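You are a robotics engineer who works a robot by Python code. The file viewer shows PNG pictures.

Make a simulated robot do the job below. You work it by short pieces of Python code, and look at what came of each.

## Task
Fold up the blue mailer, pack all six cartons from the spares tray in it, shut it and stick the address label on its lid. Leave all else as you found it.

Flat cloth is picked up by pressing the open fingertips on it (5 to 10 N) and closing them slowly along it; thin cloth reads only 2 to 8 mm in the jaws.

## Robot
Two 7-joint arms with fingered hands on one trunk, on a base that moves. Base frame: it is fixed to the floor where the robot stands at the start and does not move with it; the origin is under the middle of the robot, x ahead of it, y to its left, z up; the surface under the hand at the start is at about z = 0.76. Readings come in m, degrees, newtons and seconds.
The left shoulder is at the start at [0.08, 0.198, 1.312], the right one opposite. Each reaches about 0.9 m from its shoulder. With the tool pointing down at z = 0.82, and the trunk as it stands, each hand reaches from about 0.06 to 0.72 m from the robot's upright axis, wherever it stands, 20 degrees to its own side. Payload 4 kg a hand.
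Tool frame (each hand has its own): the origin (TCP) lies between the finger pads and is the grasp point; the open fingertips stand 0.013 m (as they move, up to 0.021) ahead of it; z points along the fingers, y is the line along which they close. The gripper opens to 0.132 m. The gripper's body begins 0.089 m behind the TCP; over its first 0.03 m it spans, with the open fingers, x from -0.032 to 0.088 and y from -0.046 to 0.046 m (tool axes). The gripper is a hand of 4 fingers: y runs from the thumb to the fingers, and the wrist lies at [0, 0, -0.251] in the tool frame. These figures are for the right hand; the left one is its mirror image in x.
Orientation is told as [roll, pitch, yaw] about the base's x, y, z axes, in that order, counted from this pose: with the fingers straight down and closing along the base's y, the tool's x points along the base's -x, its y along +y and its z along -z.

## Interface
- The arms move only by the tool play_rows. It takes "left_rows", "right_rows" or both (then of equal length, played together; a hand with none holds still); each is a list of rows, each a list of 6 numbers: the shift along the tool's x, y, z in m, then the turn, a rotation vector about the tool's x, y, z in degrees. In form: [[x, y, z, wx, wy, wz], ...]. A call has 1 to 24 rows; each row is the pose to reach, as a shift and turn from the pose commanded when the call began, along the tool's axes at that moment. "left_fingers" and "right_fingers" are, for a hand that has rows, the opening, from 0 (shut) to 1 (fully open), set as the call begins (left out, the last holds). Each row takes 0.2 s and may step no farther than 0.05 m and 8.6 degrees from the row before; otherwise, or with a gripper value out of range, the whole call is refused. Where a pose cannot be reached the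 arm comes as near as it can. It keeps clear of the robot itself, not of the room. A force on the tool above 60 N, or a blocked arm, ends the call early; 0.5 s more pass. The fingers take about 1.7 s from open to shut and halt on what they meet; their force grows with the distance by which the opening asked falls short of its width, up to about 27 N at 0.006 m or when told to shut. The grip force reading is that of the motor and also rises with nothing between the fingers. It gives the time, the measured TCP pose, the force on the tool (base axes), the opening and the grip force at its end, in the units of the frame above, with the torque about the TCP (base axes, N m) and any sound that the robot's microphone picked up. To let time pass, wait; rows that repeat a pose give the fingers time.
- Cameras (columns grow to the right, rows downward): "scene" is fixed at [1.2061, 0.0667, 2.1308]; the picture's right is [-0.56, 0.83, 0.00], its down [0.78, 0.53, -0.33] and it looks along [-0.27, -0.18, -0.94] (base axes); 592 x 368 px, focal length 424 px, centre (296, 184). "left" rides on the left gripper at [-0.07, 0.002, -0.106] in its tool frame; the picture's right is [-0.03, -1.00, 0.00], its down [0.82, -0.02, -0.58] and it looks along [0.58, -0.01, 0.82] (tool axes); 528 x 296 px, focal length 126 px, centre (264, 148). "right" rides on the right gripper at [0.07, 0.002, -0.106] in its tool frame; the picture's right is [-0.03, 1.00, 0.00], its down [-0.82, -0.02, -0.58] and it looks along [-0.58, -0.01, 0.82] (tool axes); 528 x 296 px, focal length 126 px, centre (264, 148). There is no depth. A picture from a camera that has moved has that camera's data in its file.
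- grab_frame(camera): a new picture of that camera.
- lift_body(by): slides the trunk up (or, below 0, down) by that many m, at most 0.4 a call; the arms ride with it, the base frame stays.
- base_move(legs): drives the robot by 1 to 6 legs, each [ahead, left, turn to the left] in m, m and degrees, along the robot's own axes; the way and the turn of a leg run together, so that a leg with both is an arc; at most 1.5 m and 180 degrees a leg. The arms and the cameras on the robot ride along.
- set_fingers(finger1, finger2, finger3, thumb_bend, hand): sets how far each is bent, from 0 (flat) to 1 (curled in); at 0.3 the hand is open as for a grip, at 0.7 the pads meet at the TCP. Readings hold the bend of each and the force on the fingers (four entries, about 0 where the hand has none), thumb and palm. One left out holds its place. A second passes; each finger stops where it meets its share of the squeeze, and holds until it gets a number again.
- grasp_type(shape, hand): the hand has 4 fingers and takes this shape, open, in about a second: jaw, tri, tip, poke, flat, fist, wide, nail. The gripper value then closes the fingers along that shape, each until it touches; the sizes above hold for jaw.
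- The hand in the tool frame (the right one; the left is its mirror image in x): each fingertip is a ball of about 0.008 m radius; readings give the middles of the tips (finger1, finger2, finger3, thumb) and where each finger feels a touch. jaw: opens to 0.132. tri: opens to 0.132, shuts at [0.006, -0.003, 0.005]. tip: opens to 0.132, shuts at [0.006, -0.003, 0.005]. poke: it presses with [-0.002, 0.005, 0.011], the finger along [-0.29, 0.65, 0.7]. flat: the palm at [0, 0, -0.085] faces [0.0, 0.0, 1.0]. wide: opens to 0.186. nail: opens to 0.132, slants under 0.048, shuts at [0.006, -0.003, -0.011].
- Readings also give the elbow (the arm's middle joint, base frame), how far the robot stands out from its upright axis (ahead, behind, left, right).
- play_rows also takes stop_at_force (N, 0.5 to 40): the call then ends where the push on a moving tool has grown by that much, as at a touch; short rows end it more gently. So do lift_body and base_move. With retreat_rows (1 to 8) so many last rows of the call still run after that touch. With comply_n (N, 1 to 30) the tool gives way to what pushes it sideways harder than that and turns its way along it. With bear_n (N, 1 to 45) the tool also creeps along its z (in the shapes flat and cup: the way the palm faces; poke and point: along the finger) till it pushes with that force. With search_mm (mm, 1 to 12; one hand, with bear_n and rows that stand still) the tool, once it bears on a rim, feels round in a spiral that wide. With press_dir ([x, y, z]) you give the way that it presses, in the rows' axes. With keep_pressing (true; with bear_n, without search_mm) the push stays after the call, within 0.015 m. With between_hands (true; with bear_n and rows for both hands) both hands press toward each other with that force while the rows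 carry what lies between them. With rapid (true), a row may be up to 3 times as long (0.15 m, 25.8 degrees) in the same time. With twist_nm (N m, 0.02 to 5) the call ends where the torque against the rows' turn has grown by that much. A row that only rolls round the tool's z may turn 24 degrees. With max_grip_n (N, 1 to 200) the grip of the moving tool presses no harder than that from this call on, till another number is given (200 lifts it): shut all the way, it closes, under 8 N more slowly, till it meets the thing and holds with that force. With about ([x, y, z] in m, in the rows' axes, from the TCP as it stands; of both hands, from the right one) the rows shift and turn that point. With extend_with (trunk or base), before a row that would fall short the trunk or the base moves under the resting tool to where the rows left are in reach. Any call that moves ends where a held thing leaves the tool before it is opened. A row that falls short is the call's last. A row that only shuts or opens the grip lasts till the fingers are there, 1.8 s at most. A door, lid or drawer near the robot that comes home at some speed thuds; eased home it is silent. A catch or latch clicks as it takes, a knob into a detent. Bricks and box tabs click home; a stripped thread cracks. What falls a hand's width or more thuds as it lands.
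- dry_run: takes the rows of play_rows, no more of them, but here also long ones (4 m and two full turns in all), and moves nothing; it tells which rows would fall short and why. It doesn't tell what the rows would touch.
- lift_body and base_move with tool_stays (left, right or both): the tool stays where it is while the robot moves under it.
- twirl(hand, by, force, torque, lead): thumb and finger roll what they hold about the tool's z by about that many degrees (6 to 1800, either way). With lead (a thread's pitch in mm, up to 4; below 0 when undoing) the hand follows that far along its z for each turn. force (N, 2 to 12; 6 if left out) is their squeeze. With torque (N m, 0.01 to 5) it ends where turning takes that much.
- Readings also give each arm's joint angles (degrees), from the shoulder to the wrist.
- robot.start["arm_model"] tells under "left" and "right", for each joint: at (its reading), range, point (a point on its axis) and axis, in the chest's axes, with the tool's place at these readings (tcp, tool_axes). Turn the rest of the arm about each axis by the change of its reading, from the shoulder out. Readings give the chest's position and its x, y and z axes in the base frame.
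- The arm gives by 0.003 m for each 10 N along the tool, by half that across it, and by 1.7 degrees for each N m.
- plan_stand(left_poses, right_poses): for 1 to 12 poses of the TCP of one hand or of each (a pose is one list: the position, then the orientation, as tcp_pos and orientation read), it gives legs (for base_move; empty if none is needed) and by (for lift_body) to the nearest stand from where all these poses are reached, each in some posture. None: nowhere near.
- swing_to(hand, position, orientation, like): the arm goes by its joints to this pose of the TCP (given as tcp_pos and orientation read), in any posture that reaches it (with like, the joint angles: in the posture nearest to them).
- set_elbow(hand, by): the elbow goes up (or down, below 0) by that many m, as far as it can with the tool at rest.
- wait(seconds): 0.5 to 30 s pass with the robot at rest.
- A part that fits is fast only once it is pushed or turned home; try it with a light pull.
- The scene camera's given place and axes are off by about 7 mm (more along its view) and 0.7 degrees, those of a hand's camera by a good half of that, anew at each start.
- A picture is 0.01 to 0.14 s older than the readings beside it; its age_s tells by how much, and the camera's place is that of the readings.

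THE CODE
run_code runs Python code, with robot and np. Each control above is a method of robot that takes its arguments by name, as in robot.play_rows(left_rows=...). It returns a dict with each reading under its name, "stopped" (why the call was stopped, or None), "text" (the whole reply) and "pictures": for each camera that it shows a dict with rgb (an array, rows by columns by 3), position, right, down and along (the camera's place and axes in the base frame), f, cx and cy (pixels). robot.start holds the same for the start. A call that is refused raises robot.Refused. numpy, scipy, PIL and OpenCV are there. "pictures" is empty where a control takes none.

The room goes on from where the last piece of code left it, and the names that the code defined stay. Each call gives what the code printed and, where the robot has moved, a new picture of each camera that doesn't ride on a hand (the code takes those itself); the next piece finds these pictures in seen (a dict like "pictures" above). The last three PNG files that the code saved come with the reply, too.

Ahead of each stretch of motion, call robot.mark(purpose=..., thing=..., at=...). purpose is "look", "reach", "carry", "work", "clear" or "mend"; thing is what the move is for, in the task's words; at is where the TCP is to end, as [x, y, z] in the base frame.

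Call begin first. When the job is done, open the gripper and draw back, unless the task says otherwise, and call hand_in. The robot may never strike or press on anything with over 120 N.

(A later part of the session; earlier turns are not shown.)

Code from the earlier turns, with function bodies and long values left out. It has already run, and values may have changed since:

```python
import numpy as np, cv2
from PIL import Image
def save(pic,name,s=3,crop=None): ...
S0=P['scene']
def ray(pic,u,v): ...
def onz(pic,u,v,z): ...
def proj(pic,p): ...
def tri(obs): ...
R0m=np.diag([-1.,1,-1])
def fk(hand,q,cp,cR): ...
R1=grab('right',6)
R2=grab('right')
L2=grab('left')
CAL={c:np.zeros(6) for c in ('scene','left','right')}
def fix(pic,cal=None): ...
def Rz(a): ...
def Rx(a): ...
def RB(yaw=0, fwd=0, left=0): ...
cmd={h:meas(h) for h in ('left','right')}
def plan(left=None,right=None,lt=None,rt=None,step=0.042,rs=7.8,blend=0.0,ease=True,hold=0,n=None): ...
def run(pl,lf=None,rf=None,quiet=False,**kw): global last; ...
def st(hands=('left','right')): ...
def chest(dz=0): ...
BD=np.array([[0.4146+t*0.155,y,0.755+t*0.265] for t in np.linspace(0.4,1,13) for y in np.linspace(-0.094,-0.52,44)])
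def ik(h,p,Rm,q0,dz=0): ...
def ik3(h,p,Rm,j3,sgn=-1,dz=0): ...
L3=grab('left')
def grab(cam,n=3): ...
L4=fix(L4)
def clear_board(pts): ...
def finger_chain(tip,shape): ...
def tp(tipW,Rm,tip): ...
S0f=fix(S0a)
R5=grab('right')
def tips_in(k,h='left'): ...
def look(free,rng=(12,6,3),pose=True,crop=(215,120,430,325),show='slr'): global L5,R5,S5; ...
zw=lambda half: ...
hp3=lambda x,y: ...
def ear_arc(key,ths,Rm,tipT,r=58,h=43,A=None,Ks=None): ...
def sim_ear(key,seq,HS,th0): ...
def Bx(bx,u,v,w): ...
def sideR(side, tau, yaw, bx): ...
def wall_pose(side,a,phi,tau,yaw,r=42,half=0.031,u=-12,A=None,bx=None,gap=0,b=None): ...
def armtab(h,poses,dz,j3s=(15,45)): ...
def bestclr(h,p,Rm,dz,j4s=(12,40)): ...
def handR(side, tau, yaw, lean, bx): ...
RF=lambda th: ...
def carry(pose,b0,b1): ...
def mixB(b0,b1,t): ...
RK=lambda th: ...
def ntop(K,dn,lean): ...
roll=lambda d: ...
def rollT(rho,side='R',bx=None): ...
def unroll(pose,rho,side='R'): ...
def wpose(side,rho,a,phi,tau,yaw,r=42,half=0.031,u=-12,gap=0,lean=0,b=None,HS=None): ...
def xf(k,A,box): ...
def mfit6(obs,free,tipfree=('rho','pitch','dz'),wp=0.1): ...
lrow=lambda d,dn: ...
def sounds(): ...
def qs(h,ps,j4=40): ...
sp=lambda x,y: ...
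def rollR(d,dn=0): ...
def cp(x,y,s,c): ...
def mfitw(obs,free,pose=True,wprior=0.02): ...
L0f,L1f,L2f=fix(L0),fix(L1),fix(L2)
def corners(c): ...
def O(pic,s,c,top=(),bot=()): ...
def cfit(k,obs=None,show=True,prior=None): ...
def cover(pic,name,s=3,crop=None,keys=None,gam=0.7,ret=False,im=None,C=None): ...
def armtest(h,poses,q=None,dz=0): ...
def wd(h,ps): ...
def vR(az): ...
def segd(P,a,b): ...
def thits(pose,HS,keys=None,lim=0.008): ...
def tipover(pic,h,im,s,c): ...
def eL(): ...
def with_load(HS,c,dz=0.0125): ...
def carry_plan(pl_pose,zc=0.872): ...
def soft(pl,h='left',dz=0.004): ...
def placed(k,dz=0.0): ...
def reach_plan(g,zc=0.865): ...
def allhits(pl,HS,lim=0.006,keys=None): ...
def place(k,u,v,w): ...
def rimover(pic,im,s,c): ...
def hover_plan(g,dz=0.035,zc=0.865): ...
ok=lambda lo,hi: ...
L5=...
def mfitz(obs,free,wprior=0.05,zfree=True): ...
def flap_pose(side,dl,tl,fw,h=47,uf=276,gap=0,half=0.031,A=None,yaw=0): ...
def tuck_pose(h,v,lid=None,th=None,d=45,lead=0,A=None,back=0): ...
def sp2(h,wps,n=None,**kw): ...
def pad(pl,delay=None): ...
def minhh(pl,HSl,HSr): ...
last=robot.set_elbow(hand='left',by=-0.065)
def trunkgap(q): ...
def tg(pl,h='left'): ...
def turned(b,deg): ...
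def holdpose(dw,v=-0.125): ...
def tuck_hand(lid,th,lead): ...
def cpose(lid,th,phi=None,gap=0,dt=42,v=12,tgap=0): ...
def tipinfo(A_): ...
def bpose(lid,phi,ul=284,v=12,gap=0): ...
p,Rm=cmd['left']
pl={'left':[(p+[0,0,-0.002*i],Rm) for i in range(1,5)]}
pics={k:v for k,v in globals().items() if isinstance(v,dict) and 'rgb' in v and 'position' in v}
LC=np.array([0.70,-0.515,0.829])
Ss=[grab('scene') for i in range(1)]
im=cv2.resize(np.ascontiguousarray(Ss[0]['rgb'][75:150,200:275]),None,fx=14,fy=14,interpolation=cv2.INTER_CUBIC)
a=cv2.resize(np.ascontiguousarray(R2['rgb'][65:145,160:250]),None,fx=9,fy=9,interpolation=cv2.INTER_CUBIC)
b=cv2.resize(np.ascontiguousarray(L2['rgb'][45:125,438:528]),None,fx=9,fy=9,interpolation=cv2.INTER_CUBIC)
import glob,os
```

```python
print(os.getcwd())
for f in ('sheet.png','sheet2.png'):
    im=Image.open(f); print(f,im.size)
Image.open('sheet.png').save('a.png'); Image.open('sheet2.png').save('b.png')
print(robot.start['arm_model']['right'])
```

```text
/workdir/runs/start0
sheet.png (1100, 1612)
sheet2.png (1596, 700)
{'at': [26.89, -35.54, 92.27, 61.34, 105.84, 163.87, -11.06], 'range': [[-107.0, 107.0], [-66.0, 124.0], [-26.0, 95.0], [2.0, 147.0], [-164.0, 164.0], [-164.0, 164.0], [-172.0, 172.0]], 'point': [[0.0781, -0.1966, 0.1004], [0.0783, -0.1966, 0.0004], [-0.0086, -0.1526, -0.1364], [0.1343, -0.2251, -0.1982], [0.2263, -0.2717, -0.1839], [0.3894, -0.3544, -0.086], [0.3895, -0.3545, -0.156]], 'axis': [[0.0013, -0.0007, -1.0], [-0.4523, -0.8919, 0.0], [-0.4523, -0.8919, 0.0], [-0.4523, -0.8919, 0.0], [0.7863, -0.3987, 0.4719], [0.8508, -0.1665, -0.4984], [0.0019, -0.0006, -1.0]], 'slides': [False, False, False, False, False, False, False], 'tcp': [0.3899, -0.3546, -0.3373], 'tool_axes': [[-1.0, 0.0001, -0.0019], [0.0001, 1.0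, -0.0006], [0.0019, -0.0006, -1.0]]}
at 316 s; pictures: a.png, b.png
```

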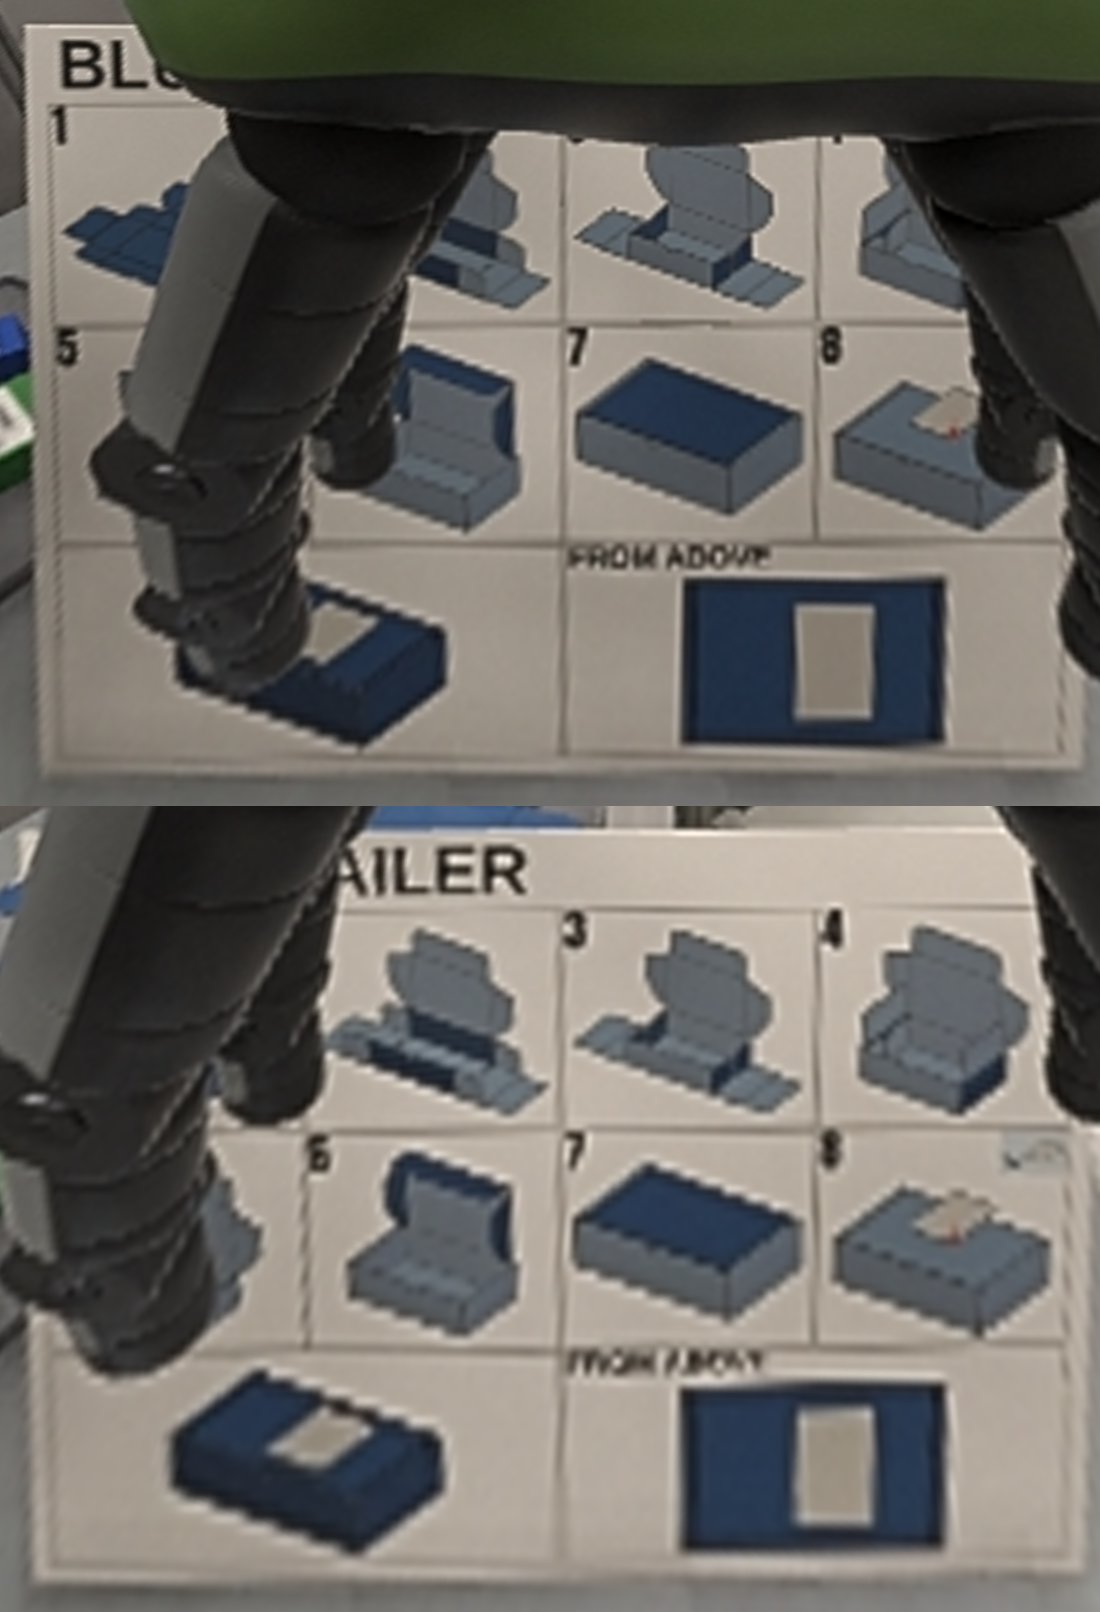

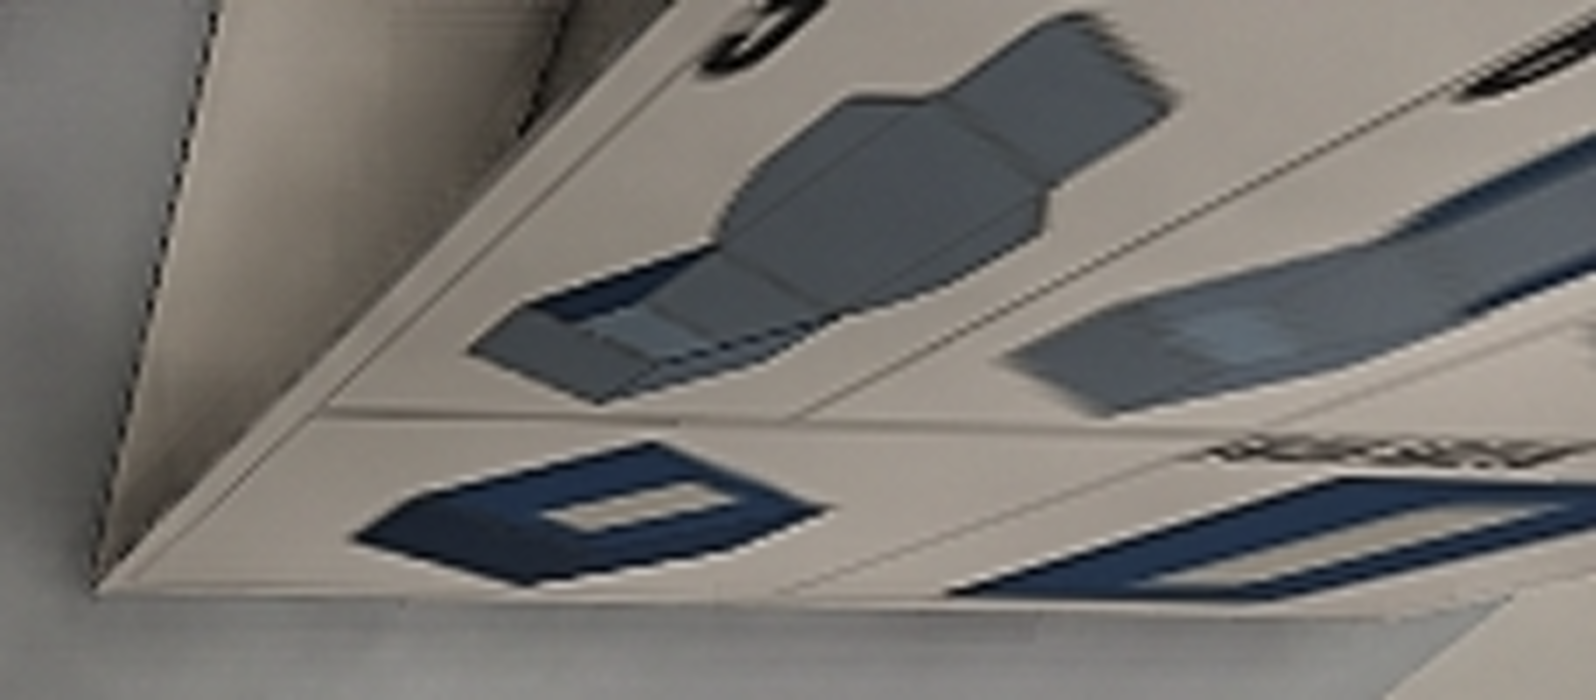

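```python
print(R2.keys(), R1.keys(), 'raw' in R2, CAL)
R2f=fix(dict(R2,cam='right')); 
Sx=Ss[0]
cS=(200,75); cR=(160,65); cL=(438,45)
def o(pic,x,y,s,c,dx=0): p=cp(x-dx,y,s,c); return (pic,p[0],p[1])
pts={
 'freeR':[o(Sx,625,195,14,cS),o(R2f,198,151,9,cR),o(L2f,1130,551,9,cL,810)],
 'freeL':[o(Sx,832,400,14,cS),o(R2f,474,152,9,cR),o(L2f,890,530,9,cL,810)],
 'farL':[o(Sx,470,688,14,cS),o(R2f,549,531,9,cR),o(L2f,1307,61,9,cL,810)],
 'farR':[o(Sx,262,470,14,cS),o(L2f,1603,80,9,cL,810)],
 'blkNL':[o(Sx,772,530,14,cS),o(R2f,565,278,9,cR),o(L2f,925,408,9,cL,810)],
 'blkNR':[o(Sx,472,230,14,cS),o(R2f,180,275,9,cR),o(L2f,1302,432,9,cL,810)],
 'blkFL':[o(Sx,445,812,14,cS),o(R2f,615,597,9,cR)],
 'blkFLb':[o(Sx,485,928,14,cS),o(R2f,660,522,9,cR)],
 'blkNLb':[o(Sx,800,672,14,cS),o(R2f,622,230,9,cR)],
 'barL':[o(Sx,770,495,14,cS),o(R2f,537,260,9,cR),o(L2f,932,432,9,cL,810)],
}
LP={}
for k,v in pts.items():
    LP[k],e=tri(v); print(k,LP[k].round(4),e)
print(np.linalg.norm(LP['freeR']-LP['freeL']),np.linalg.norm(LP['farL']-LP['freeL']),np.linalg.norm(LP['farR']-LP['freeR']),np.linalg.norm(LP['farR']-LP['farL']))
print(BD.min(0),BD.max(0),BD.shape)
a=cv2.resize(np.ascontiguousarray(R1['rgb'][115:155,203:253]),None,fx=20,fy=20,interpolation=cv2.INTER_CUBIC)[::-1,::-1]
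Image.fromarray(np.ascontiguousarray(a)).save('a.png')
save(L4,'b.png',3); save(L3,'c.png',3)
```

```text
dict_keys(['position', 'right', 'down', 'along', 'f', 'cx', 'cy', 'age_s', 'rgb', 'cam']) dict_keys(['position', 'right', 'down', 'along', 'f', 'cx', 'cy', 'age_s', 'rgb', 'cam']) False {'scene': array([-0.0047, -0.001 , -0.0031, -0.0001, -0.0035,  0.0008]), 'left': array([ 0.0057,  0.0017, -0.0027, -0.004 ,  0.0008,  0.0028]), 'right': array([-0.0042,  0.0017, -0.0006, -0.001 ,  0.0067, -0.007 ])}
freeR [ 0.6418 -0.5396  0.8367] [array([0.1, 0.3]), array([-0.5, -0. ]), array([0., 0.])]
freeL [ 0.6598 -0.4643  0.8351] [array([-0.2,  0.1]), array([0. , 0.3]), array([-0.5,  0.5])]
farL [ 0.7718 -0.4917  0.8337] [array([ 0.2, -0.1]), array([-0.2,  0.2]), array([-0.3, -0.2])]
farR [ 0.7531 -0.5712  0.8325] [array([-0.1,  0.1]), array([-0.1,  0.3])]
blkNL [ 0.6967 -0.4547  0.833 ] [array([0.2, 0.3]), array([-0.5,  0.3]), array([-0.2,  0.3])]
blkNR [ 0.6704 -0.5666  0.8336] [array([0.2, 0.4]), array([-0.6,  0.1]), array([-0.3,  0.3])]
blkFL [ 0.8016 -0.4794  0.8297] [array([-0.2, -0.1]), array([ 0.2, -0.1])]
blkFLb [ 0.8021 -0.477   0.7656] [array([0.1, 0.1]), array([-0.1,  0. ])]
blkNLb [ 0.6969 -0.4538  0.7603] [array([0.3, 0.2]), array([-0.4,  0.2])]
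barL [ 0.6896 -0.4603  0.8339] [array([0.2, 0.4]), array([-0.5,  0.1]), array([0.1, 0.2])]
0.07742723796136118 0.11532205022969776 0.115788390124327 0.08165651550598489
[ 0.4766 -0.52    0.861 ] [ 0.5696 -0.094   1.02  ] (572, 3)
at 316 s; pictures: a.png, b.png, c.png
```

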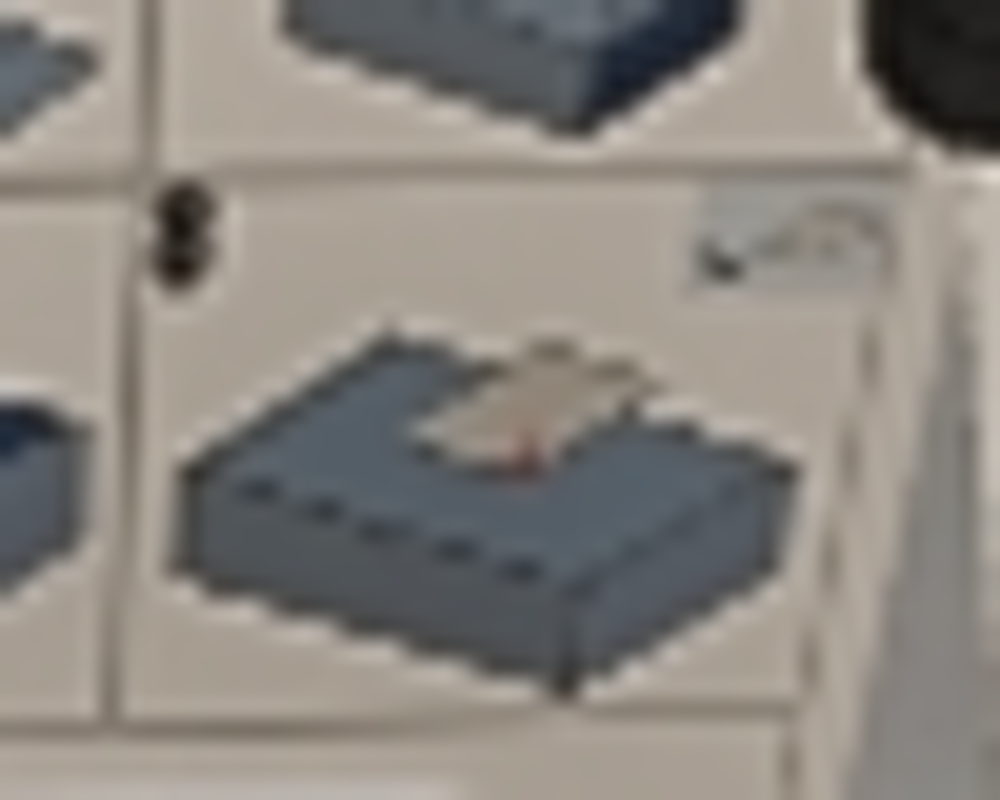

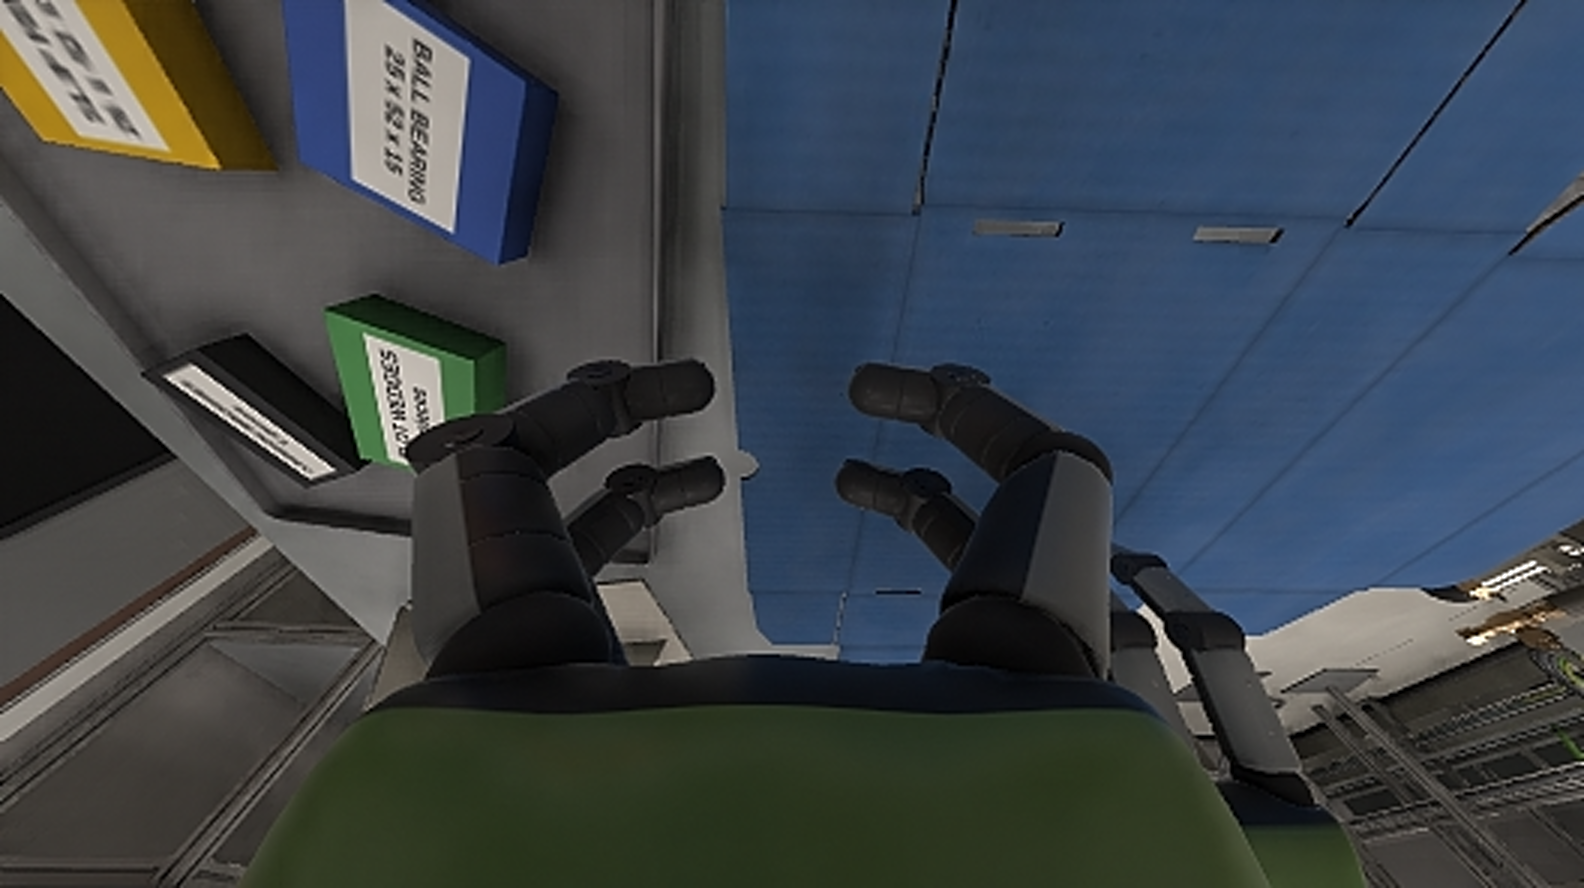

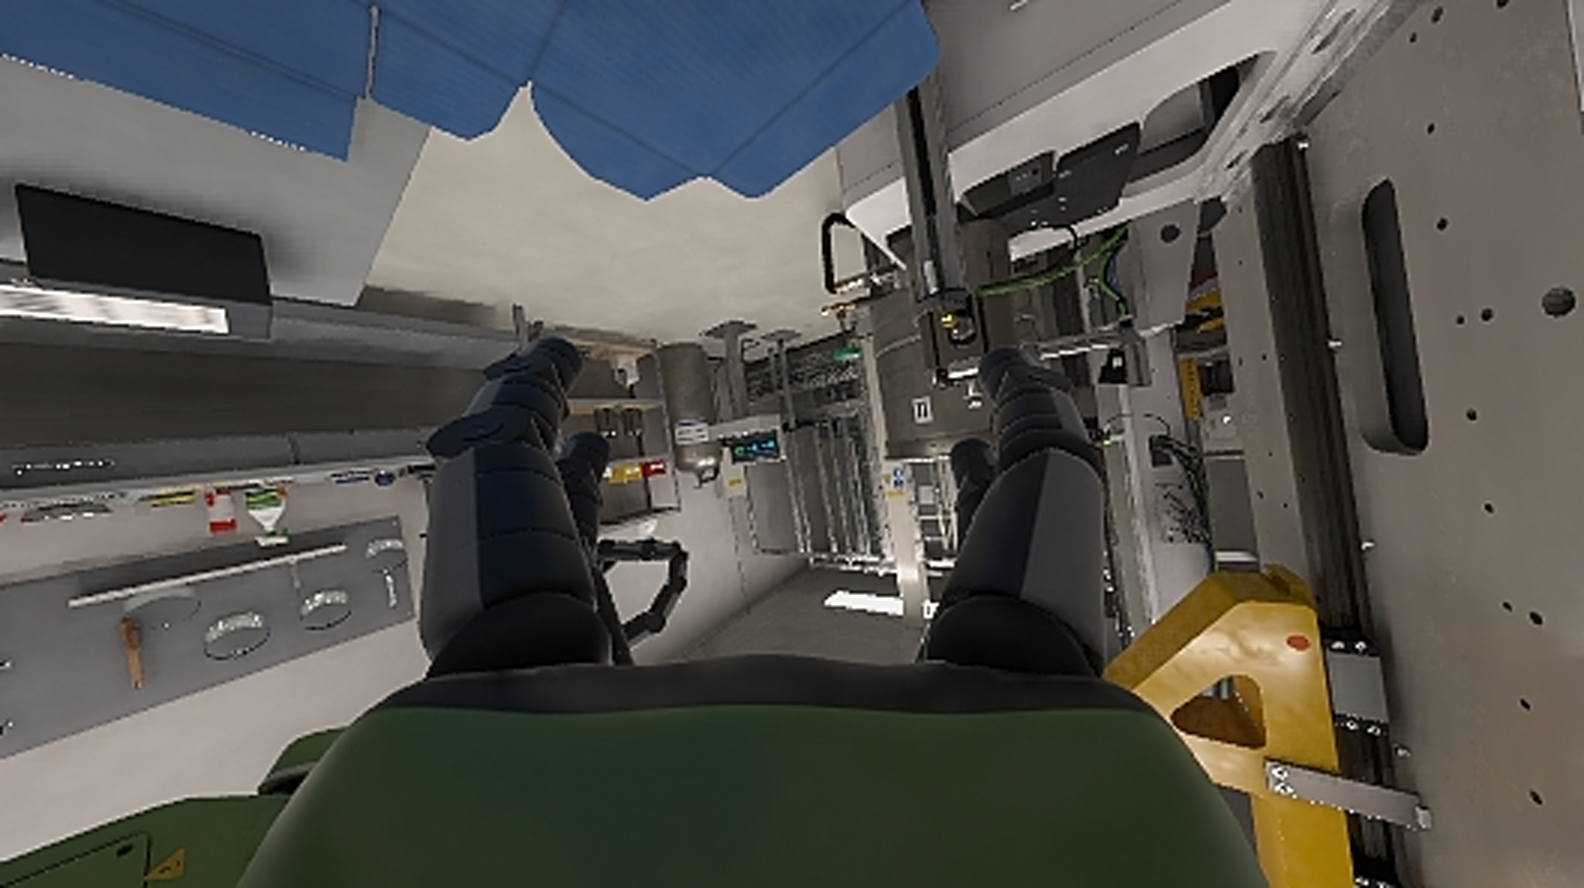

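```python
im=cv2.resize(np.ascontiguousarray(Sx['rgb'][0:240,250:592]),None,fx=4.5,fy=4.5,interpolation=cv2.INTER_CUBIC); Image.fromarray((255*(im/255.)**0.7).astype(np.uint8)).save('a.png')
save(S0,'b.png',2.6); save(L2,'c.png',3)
print(finger_chain((0,0.008,0.005),'jaw'))
print(robot.start['arm_model']['left'])
```

```text
(array([ 0.031, -0.087]), array([ 0.0358, -0.0433]), array([ 0.023 , -0.0117]), array([0.008, 0.005]))
{'at': [-30.5, -32.07, 87.63, 62.38, 106.32, 163.33, -133.18], 'range': [[-107.0, 107.0], [-66.0, 124.0], [-26.0, 95.0], [2.0, 147.0], [-164.0, 164.0], [-164.0, 164.0], [-172.0, 172.0]], 'point': [[0.0781, 0.1985, 0.1002], [0.0783, 0.1984, 0.0001], [0.0016, 0.2436, -0.1423], [0.1386, 0.1629, -0.2074], [0.2275, 0.1106, -0.1933], [0.3853, 0.0176, -0.0958], [0.3854, 0.0175, -0.1658]], 'axis': [[-0.0013, 0.0007, 1.0], [-0.5075, -0.8616, -0.0001], [-0.5075, -0.8616, -0.0001], [-0.5075, -0.8616, -0.0001], [-0.7606, 0.448, -0.4699], [-0.5934, 0.6318, 0.4986], [-0.0018, 0.0008, 1.0]], 'slides': [False, False, False, False, False, False, False], 'tcp': [0.3857, 0.0174, -0.3471], 'tool_axes': [[-1.0, -0.0001, -0.0018], [-0.0001, 1.0, -0.0008], [0.0018, -0.0008, -1.0]]}
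at 316 s; pictures: a.png, b.png, c.png
```

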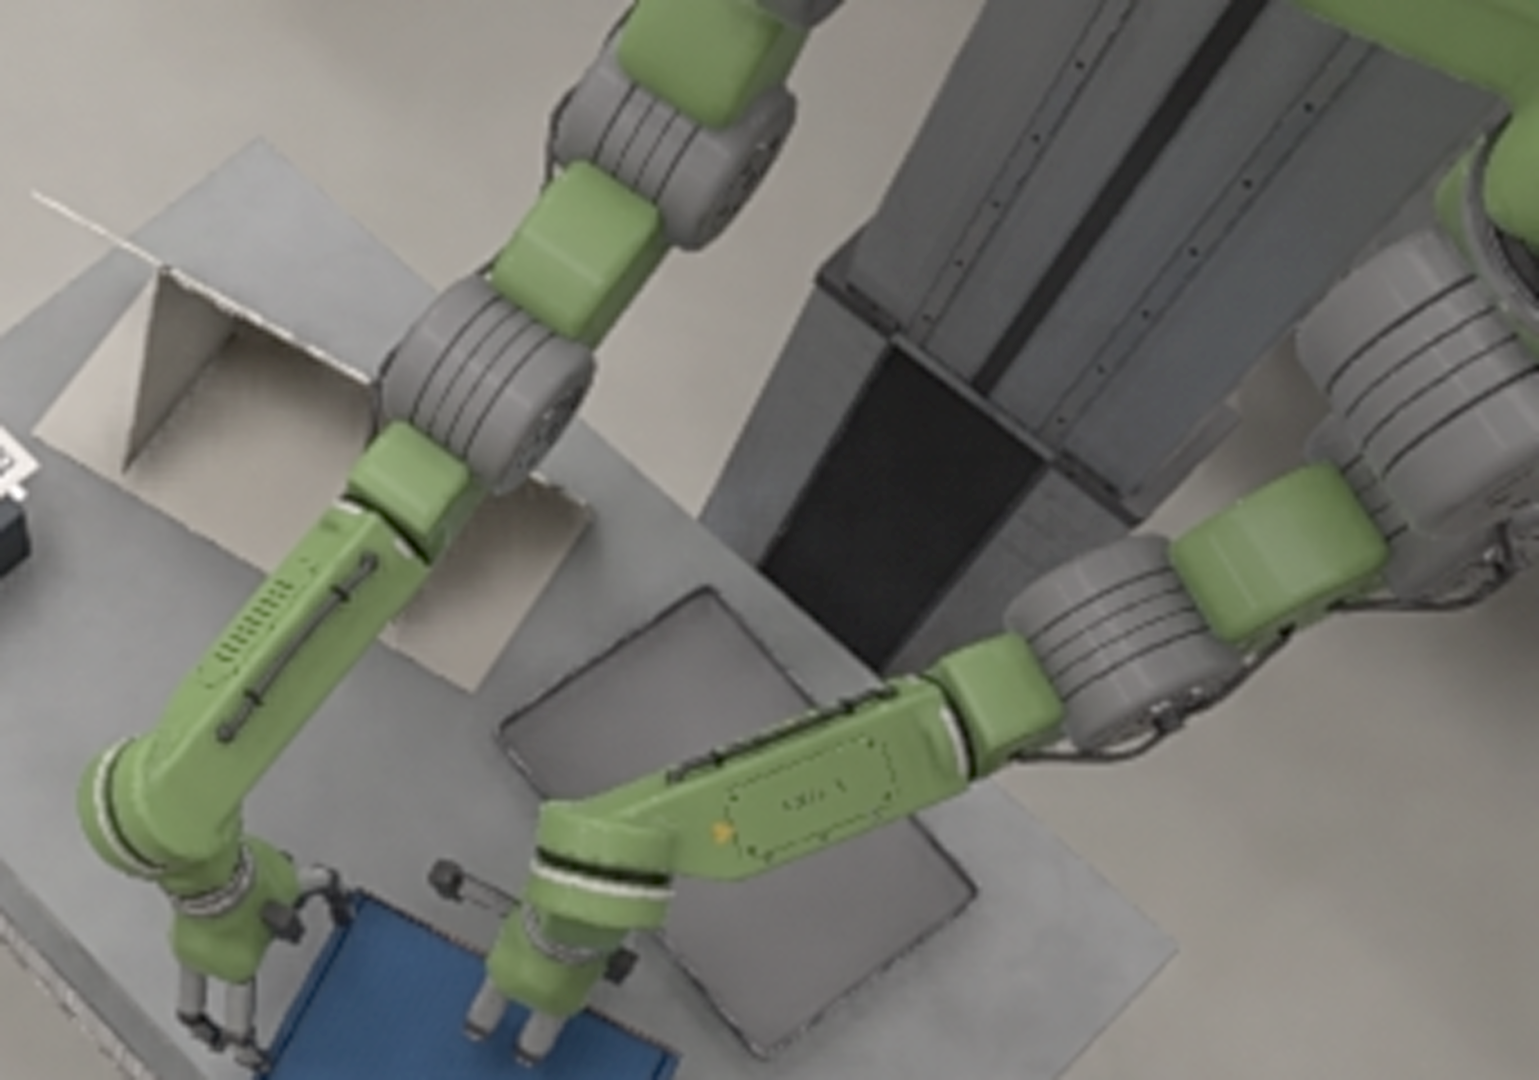

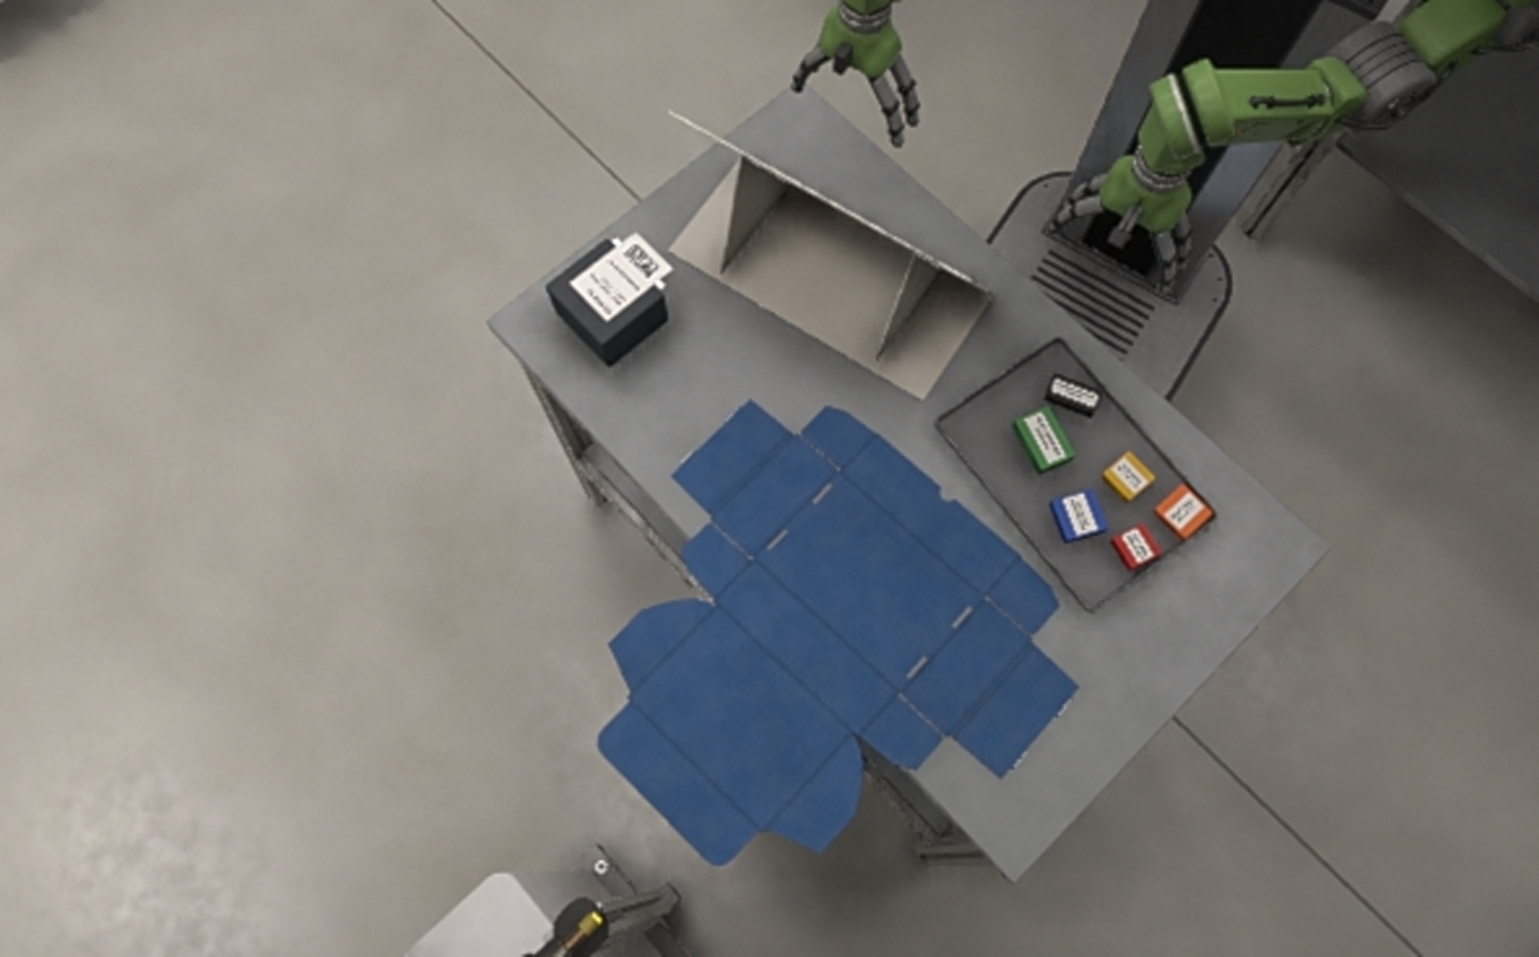

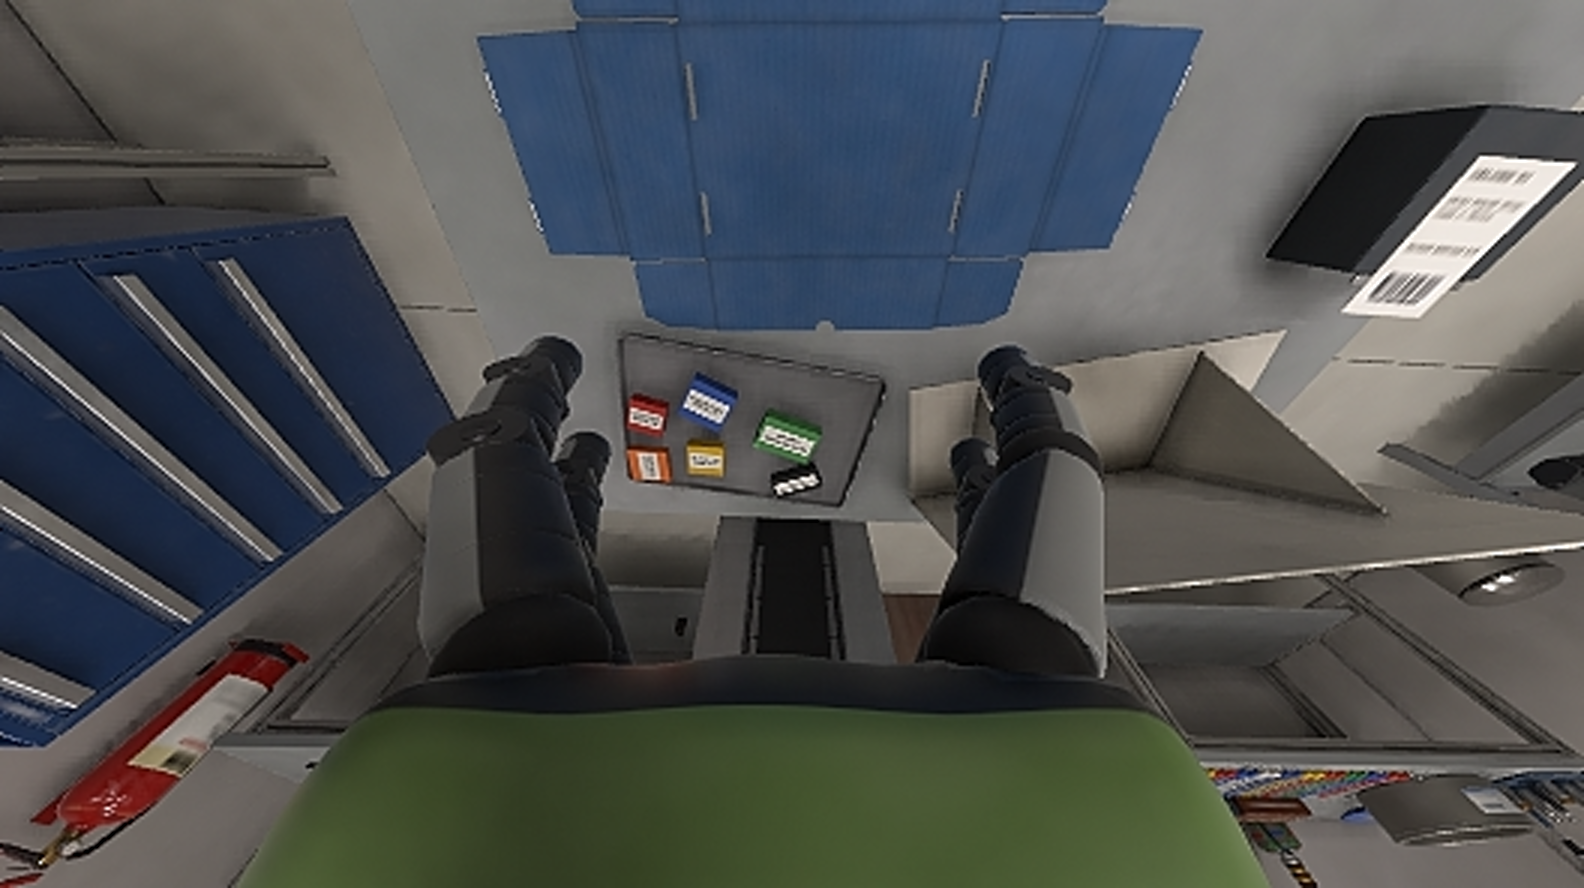

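```python
cpos,cR_=chest()
def toC(p): return (np.array(p)-np.r_[cpos[:2],0])@cR_
def onplane(pic,px,p0,n):
    o_,d=ray(pic,*px); return o_+d*((p0-o_)@n)/(d@n)
cA=(250,0)
for nm,(x,y) in dict(slotbottom=(982,385),slottop=(1245,0),blackmid=(968,400),blacklow=(822,620)).items():
    print(nm,toC(onplane(Sx,cp(x,y,4.5,cA),cpos,cR_[:,1])).round(3))
# symmetric pair of the mast's lower corners
for z in (0.7,0.75,0.8,0.85,0.9,0.95):
    print(z,toC(onz(Sx,*cp(815,283,4.5,cA),z)).round(3),toC(onz(Sx,*cp(1135,524,4.5,cA),z)).round(3))
print('table edge',toC([0.493,0.445,0.76]),toC([0.258,-0.517,0.76]))
print('stand',toC([0.415,-0.094,0.77]),toC([0.57,-0.094,1.02]))
# stand ribs
c0=(0,0)
for nm,obs in dict(ribRfoot=[o(S0f,722,273,2.6,c0),o(L2f,1201,352,3,c0),o(R2f,665,150,3,c0)],ribRtop=[o(S0f,742,157,2.6,c0),o(L2f,1387,514,3,c0)],ribLfoot=[o(S0f,878,358,2.6,c0),o(R2f,953,66,3,c0)],topR=[o(S0f,669,112,2.6,c0),o(R2f,160,62,3,c0)],baseR=[o(S0f,668,248,2.6,c0),o(L2f,1286,330,3,c0),o(R2f,589,190,3,c0)]).items():
    p,e=tri(obs); print(nm,p.round(3),e)
L7=grab('left'); save(L7,'a.png',3)
```

```text
slotbottom [-0.057  0.     1.022]
slottop [-0.049  0.     1.378]
blackmid [-0.045  0.     1.018]
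blacklow [-0.068  0.     0.642]
0.7 [-0.285 -0.208  0.7  ] [-0.29   0.134  0.7  ]
0.75 [-0.247 -0.196  0.75 ] [-0.252  0.134  0.75 ]
0.8 [-0.209 -0.183  0.8  ] [-0.214  0.134  0.8  ]
0.85 [-0.171 -0.171  0.85 ] [-0.176  0.134  0.85 ]
0.9 [-0.133 -0.159  0.9  ] [-0.138  0.135  0.9  ]
0.95 [-0.095 -0.147  0.95 ] [-0.1    0.135  0.95 ]
table edge [0.0249 0.3691 0.7599] [-0.0121 -0.6205  0.7601]
stand [ 0.0567 -0.1746  0.77  ] [ 0.2086 -0.1434  1.02  ]
ribRfoot [ 0.597 -0.434  0.761] [array([-0. ,  0.3]), array([0. , 0.2]), array([-0.1, -0.1])]
ribRtop [ 0.538 -0.433  0.966] [array([-0.1,  0.1]), array([-0.1,  0.1])]
ribLfoot [ 0.594 -0.182  0.771] [array([-1.2,  0.6]), array([ 1.3, -2.5])]
topR [ 0.568 -0.518  1.023] [array([-0.1,  0.3]), array([-2.1, -1.4])]
baseR [ 0.608 -0.518  0.762] [array([0.3, 0.9]), array([0.2, 0.3]), array([-1. , -0.3])]
at 316 s; pictures: a.png
```

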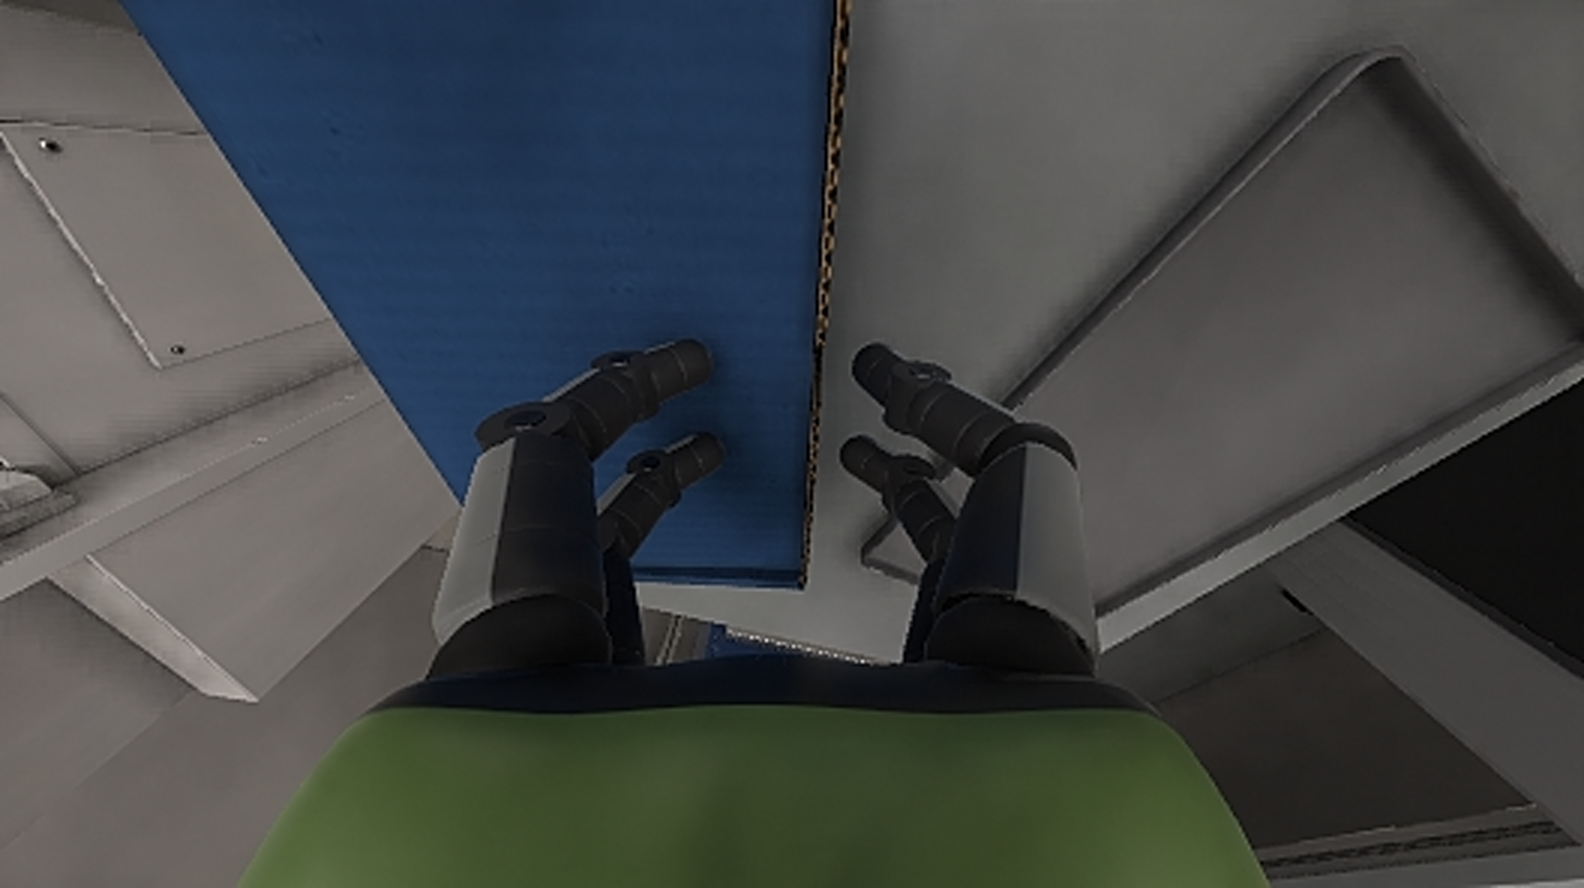

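```python
la=((LP['farL']-LP['freeL'])+(LP['farR']-LP['freeR'])+(LP['blkFL']-LP['blkNL']))[:2]; az1=np.degrees(np.arctan2(la[1],la[0]))
lw=((LP['freeL']-LP['freeR'])+(LP['farL']-LP['farR'])+(LP['blkNL']-LP['blkNR']))[:2]; az2=np.degrees(np.arctan2(lw[1],lw[0]))-90
print(az1,az2)
LAB=dict(o=np.array([0.6596,-0.4648,0.834]),a=-13.6)
def Lb(s,t,h=0): return LAB['o']+Rz(LAB['a'])@np.array([s,-t,h])     # s from the free edge, t from the left edge
def toL(p): q=(np.array(p)-LAB['o'])@Rz(LAB['a']); return q*[1,-1,1]
for k in LP: print(k,(toL(LP[k])*1000).round(1))
def Rside(az,tilt,roll=0): return Rz(az)@Rx(-(90-tilt))@R0m@Rz(roll)
print(Rside(0,10).round(2))
PIN=np.array([-0.018,0,0.005])
def lpose(s,t,h=0,tilt=10,daz=0): return tp(Lb(s,t,h),Rside(LAB['a']+daz,tilt),PIN)
ribs=np.array([[0.415+(0.597-0.415)*a_+(0.538-0.415)*b_,y,0.76+0.206*b_] for y in (-0.434,-0.182) for a_ in np.linspace(0,1,15) for b_ in np.linspace(0,1,21) if a_+b_<=1.001])
BD0=BD.copy(); BD=np.vstack([BD0,ribs])
for tilt in (5,10,15,20):
  for dz in (-0.18,-0.21,-0.24):
    ps=lpose(0.011,0.017,0,tilt); out=[]
    for sg in (-1,1):
        q,c=ik3('left',*ps,15,sg,dz); out.append((round(c,1),q.round(0).astype(int).tolist(),round(1000*clear_board(fk('left',q,*chest(dz))[0]))))
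    print(tilt,dz,out)
```

```text
-14.315606219612826 -13.334337002738934
freeR [ 0.2 76.9  2.7]
freeL [ 0.1 -0.6  1.1]
farL [115.4  -0.2  -0.3]
farR [115.9  81.4  -1.5]
blkNL [ 33.7 -18.5  -1. ]
blkNR [34.4 96.4 -0.4]
blkFL [141.4 -19.2  -4.3]
blkFLb [141.4 -21.6 -68.4]
blkNLb [ 33.7 -19.5 -73.7]
barL [ 28.1 -11.4  -0.1]
[[-1.    0.    0.  ]
 [ 0.    0.17 -0.98]
 [ 0.   -0.98 -0.17]]
5 -0.18 [(np.float64(57.3), [-58, 42, 15, 5, 129, -43, 63], 39), (np.float64(57.3), [-58, 42, 15, 5, 129, -43, 63], 39)]
5 -0.21 [(np.float64(0.0), [-57, 40, 15, 13, -80, 44, -131], 53), (np.float64(0.0), [-57, 40, 15, 13, 122, -44, 72], 53)]
5 -0.24 [(np.float64(0.0), [-57, 33, 15, 32, -96, 41, -110], 53), (np.float64(0.0), [-57, 33, 15, 32, 106, -41, 91], 53)]
10 -0.18 [(np.float64(5.9), [-57, 43, 15, 5, 120, -42, 70], 35), (np.float64(5.9), [-57, 43, 15, 5, 120, -42, 70], 35)]
10 -0.21 [(np.float64(0.0), [-57, 35, 15, 27, -99, 40, -108], 53), (np.float64(0.0), [-57, 35, 15, 27, 101, -40, 92], 53)]
10 -0.24 [(np.float64(0.0), [-57, 32, 15, 38, 90, -41, 107], 53), (np.float64(0.0), [-57, 32, 15, 38, 90, -41, 107], 53)]
15 -0.18 [(np.float64(0.0), [-57, 39, 15, 17, -100, 39, -110], 41), (np.float64(0.0), [-57, 39, 15, 17, 100, -39, 90], 41)]
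15 -0.21 [(np.float64(0.0), [-57, 34, 15, 33, 85, -40, 109], 54), (np.float64(0.0), [-57, 34, 15, 33, 85, -40, 109], 54)]
15 -0.24 [(np.float64(0.0), [-57, 32, 15, 42, 77, -43, 121], 54), (np.float64(2828.3), [-70, 25, 15, 53, 164, 18, 1], -24)]
20 -0.18 [(np.float64(0.0), [-58, 38, 15, 25, 82, -39, 108], 40), (np.float64(0.0), [-58, 38, 15, 25, 82, -39, 108], 40)]
20 -0.21 [(np.float64(0.0), [-58, 34, 15, 37, 73, -43, 122], 54), (np.float64(2725.4), [-70, 27, 15, 51, 164, 27, -6], -16)]
20 -0.24 [(np.float64(0.0), [-58, 33, 15, 44, 67, -47, 132], 54), (np.float64(2691.9), [-70, 27, 15, 59, 164, 40, -14], -11)]
at 316 s; pictures: none, as the robot has not moved
```

```python
def caps(h,q,dz=0):
    pts,T=fk(h,q,*chest(dz)); w=pts[5]; tcp=pts[7]
    segs=[(pts[1],pts[2],0.06),(pts[2],pts[2],0.068),(pts[2],pts[3],0.05),(pts[3],pts[3],0.068),(pts[3],pts[4],0.05),(pts[4],w,0.046),(w,w,0.06),(w,w+(tcp-w)*0.6,0.052),(w+(tcp-w)*0.6,tcp,0.05)]
    sx=1 if h=='right' else -1; cam=tcp+T@[0.074*sx,0,-0.108]; segs.append((cam,cam,0.02))
    C=np.vstack([np.linspace(a,b,6) for a,b,r in segs]); Rr=np.repeat([r for a,b,r in segs],6); return C,Rr
def armarm(ql,qr):
    A_,ra=caps('left',ql); B_,rb=caps('right',qr); return (np.linalg.norm(A_[:,None]-B_[None],axis=2)-ra[:,None]-rb[None]).min()
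def follow(h,poses,q=None,dz=0,wj=None):
    q=np.array(last[h+'_joint angles']) if q is None else q; Q=[];E=[]
    for ps in poses:
        q,ep,er=ik(h,*ps,q,dz); Q.append(q); E.append(max(ep,er))
    return np.array(Q),np.array(E)
DZ=-0.20
shR=fk('right',last['right_joint angles'],*chest())[0][1]; print(shR)
Lpre=lpose(0.011,-0.07,0,12); Lg=lpose(0.011,0.017,0,12)
qLpre=ik('left',*Lpre,np.array([-55,20,35,40,80,-50,110.]),DZ); qLg=ik('left',*Lg,qLpre[0],DZ); print(qLpre,qLg)
for az in (-10,0):
 for el in (0,6,12):
  for fwd in (15,30):
    Rw=RB(90,fwd,15) if np.dot(RB(90,0,0)[:,0],cmd['right'][1][:,0])>0 else RB(-90,fwd,15)
    wr=shR+0.605*np.array([np.cos(np.radians(el))*np.cos(np.radians(az)),np.cos(np.radians(el))*np.sin(np.radians(az)),np.sin(np.radians(el))])
    ps=(wr+0.251*Rw[:,2],Rw); plx=plan(right=[ps]); Q,E=follow('right',plx['right'])
    print(az,el,fwd,ps[0].round(2),'err %.1f'%E.max(),Q[-1].round(0),'stand %.3f'%clear_board(fk('right',Q[-1],*chest(DZ))[0]),'left %.3f %.3f'%(armarm(qLpre[0],Q[-1]),armarm(qLg[0],Q[-1])))
```

```text
[ 0.4317 -0.1197  1.4082]
(array([-51.0353,   9.9385,  32.7257,  43.4548,  88.7765, -48.1387, 110.5518]), np.float64(0.0011083947150524638), np.float64(0.0007536013855017428)) (array([-57.1017,  36.8105,  11.5874,  28.9393,  97.3937, -39.5872,  95.3962]), np.float64(0.018349597750164582), np.float64(0.006015301750917992))
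-10 0 15 [ 1.09 -0.16  1.17] err 0.0 [  -2.   54.   39.   13.   57. -116. -150.] stand 0.026 left 0.142 0.082
-10 0 30 [ 1.15 -0.16  1.2 ] err 0.0 [  -2.   54.   36.   19.   50.  -99. -158.] stand 0.025 left 0.131 0.082
-10 6 15 [ 1.08 -0.16  1.24] err 0.0 [  -2.   61.   40.   10.   61. -124. -145.] stand 0.042 left 0.154 0.091
-10 6 30 [ 1.14 -0.16  1.26] err 0.0 [  -2.   60.   37.   17.   53. -105. -154.] stand 0.040 left 0.153 0.090
-10 12 15 [ 1.07 -0.15  1.3 ] err 0.0 [  -2.   67.   42.    7.   66. -131. -139.] stand 0.060 left 0.166 0.103
-10 12 30 [ 1.14 -0.16  1.32] err 0.0 [  -2.   66.   38.   14.   57. -112. -148.] stand 0.057 left 0.164 0.101
0 0 15 [ 1.1  -0.05  1.17] err 0.0 [ -12.   54.   39.   13.   53. -113. -143.] stand 0.026 left 0.137 0.063
0 0 30 [ 1.16 -0.05  1.2 ] err 0.0 [ -12.   54.   35.   19.   44.  -95. -151.] stand 0.025 left 0.132 0.063
0 6 15 [ 1.09 -0.05  1.24] err 0.0 [ -12.   61.   40.   10.   56. -120. -138.] stand 0.042 left 0.147 0.072
0 6 30 [ 1.15 -0.05  1.26] err 0.0 [ -12.   60.   37.   17.   47. -102. -147.] stand 0.040 left 0.146 0.071
0 12 15 [ 1.08 -0.05  1.3 ] err 0.0 [ -12.   67.   41.    8.   61. -127. -132.] stand 0.059 left 0.159 0.082
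0 12 30 [ 1.14 -0.05  1.32] err 0.0 [ -12.   66.   38.   15.   50. -108. -142.] stand 0.057 left 0.157 0.081
at 316 s; pictures: none, as the robot has not moved
```

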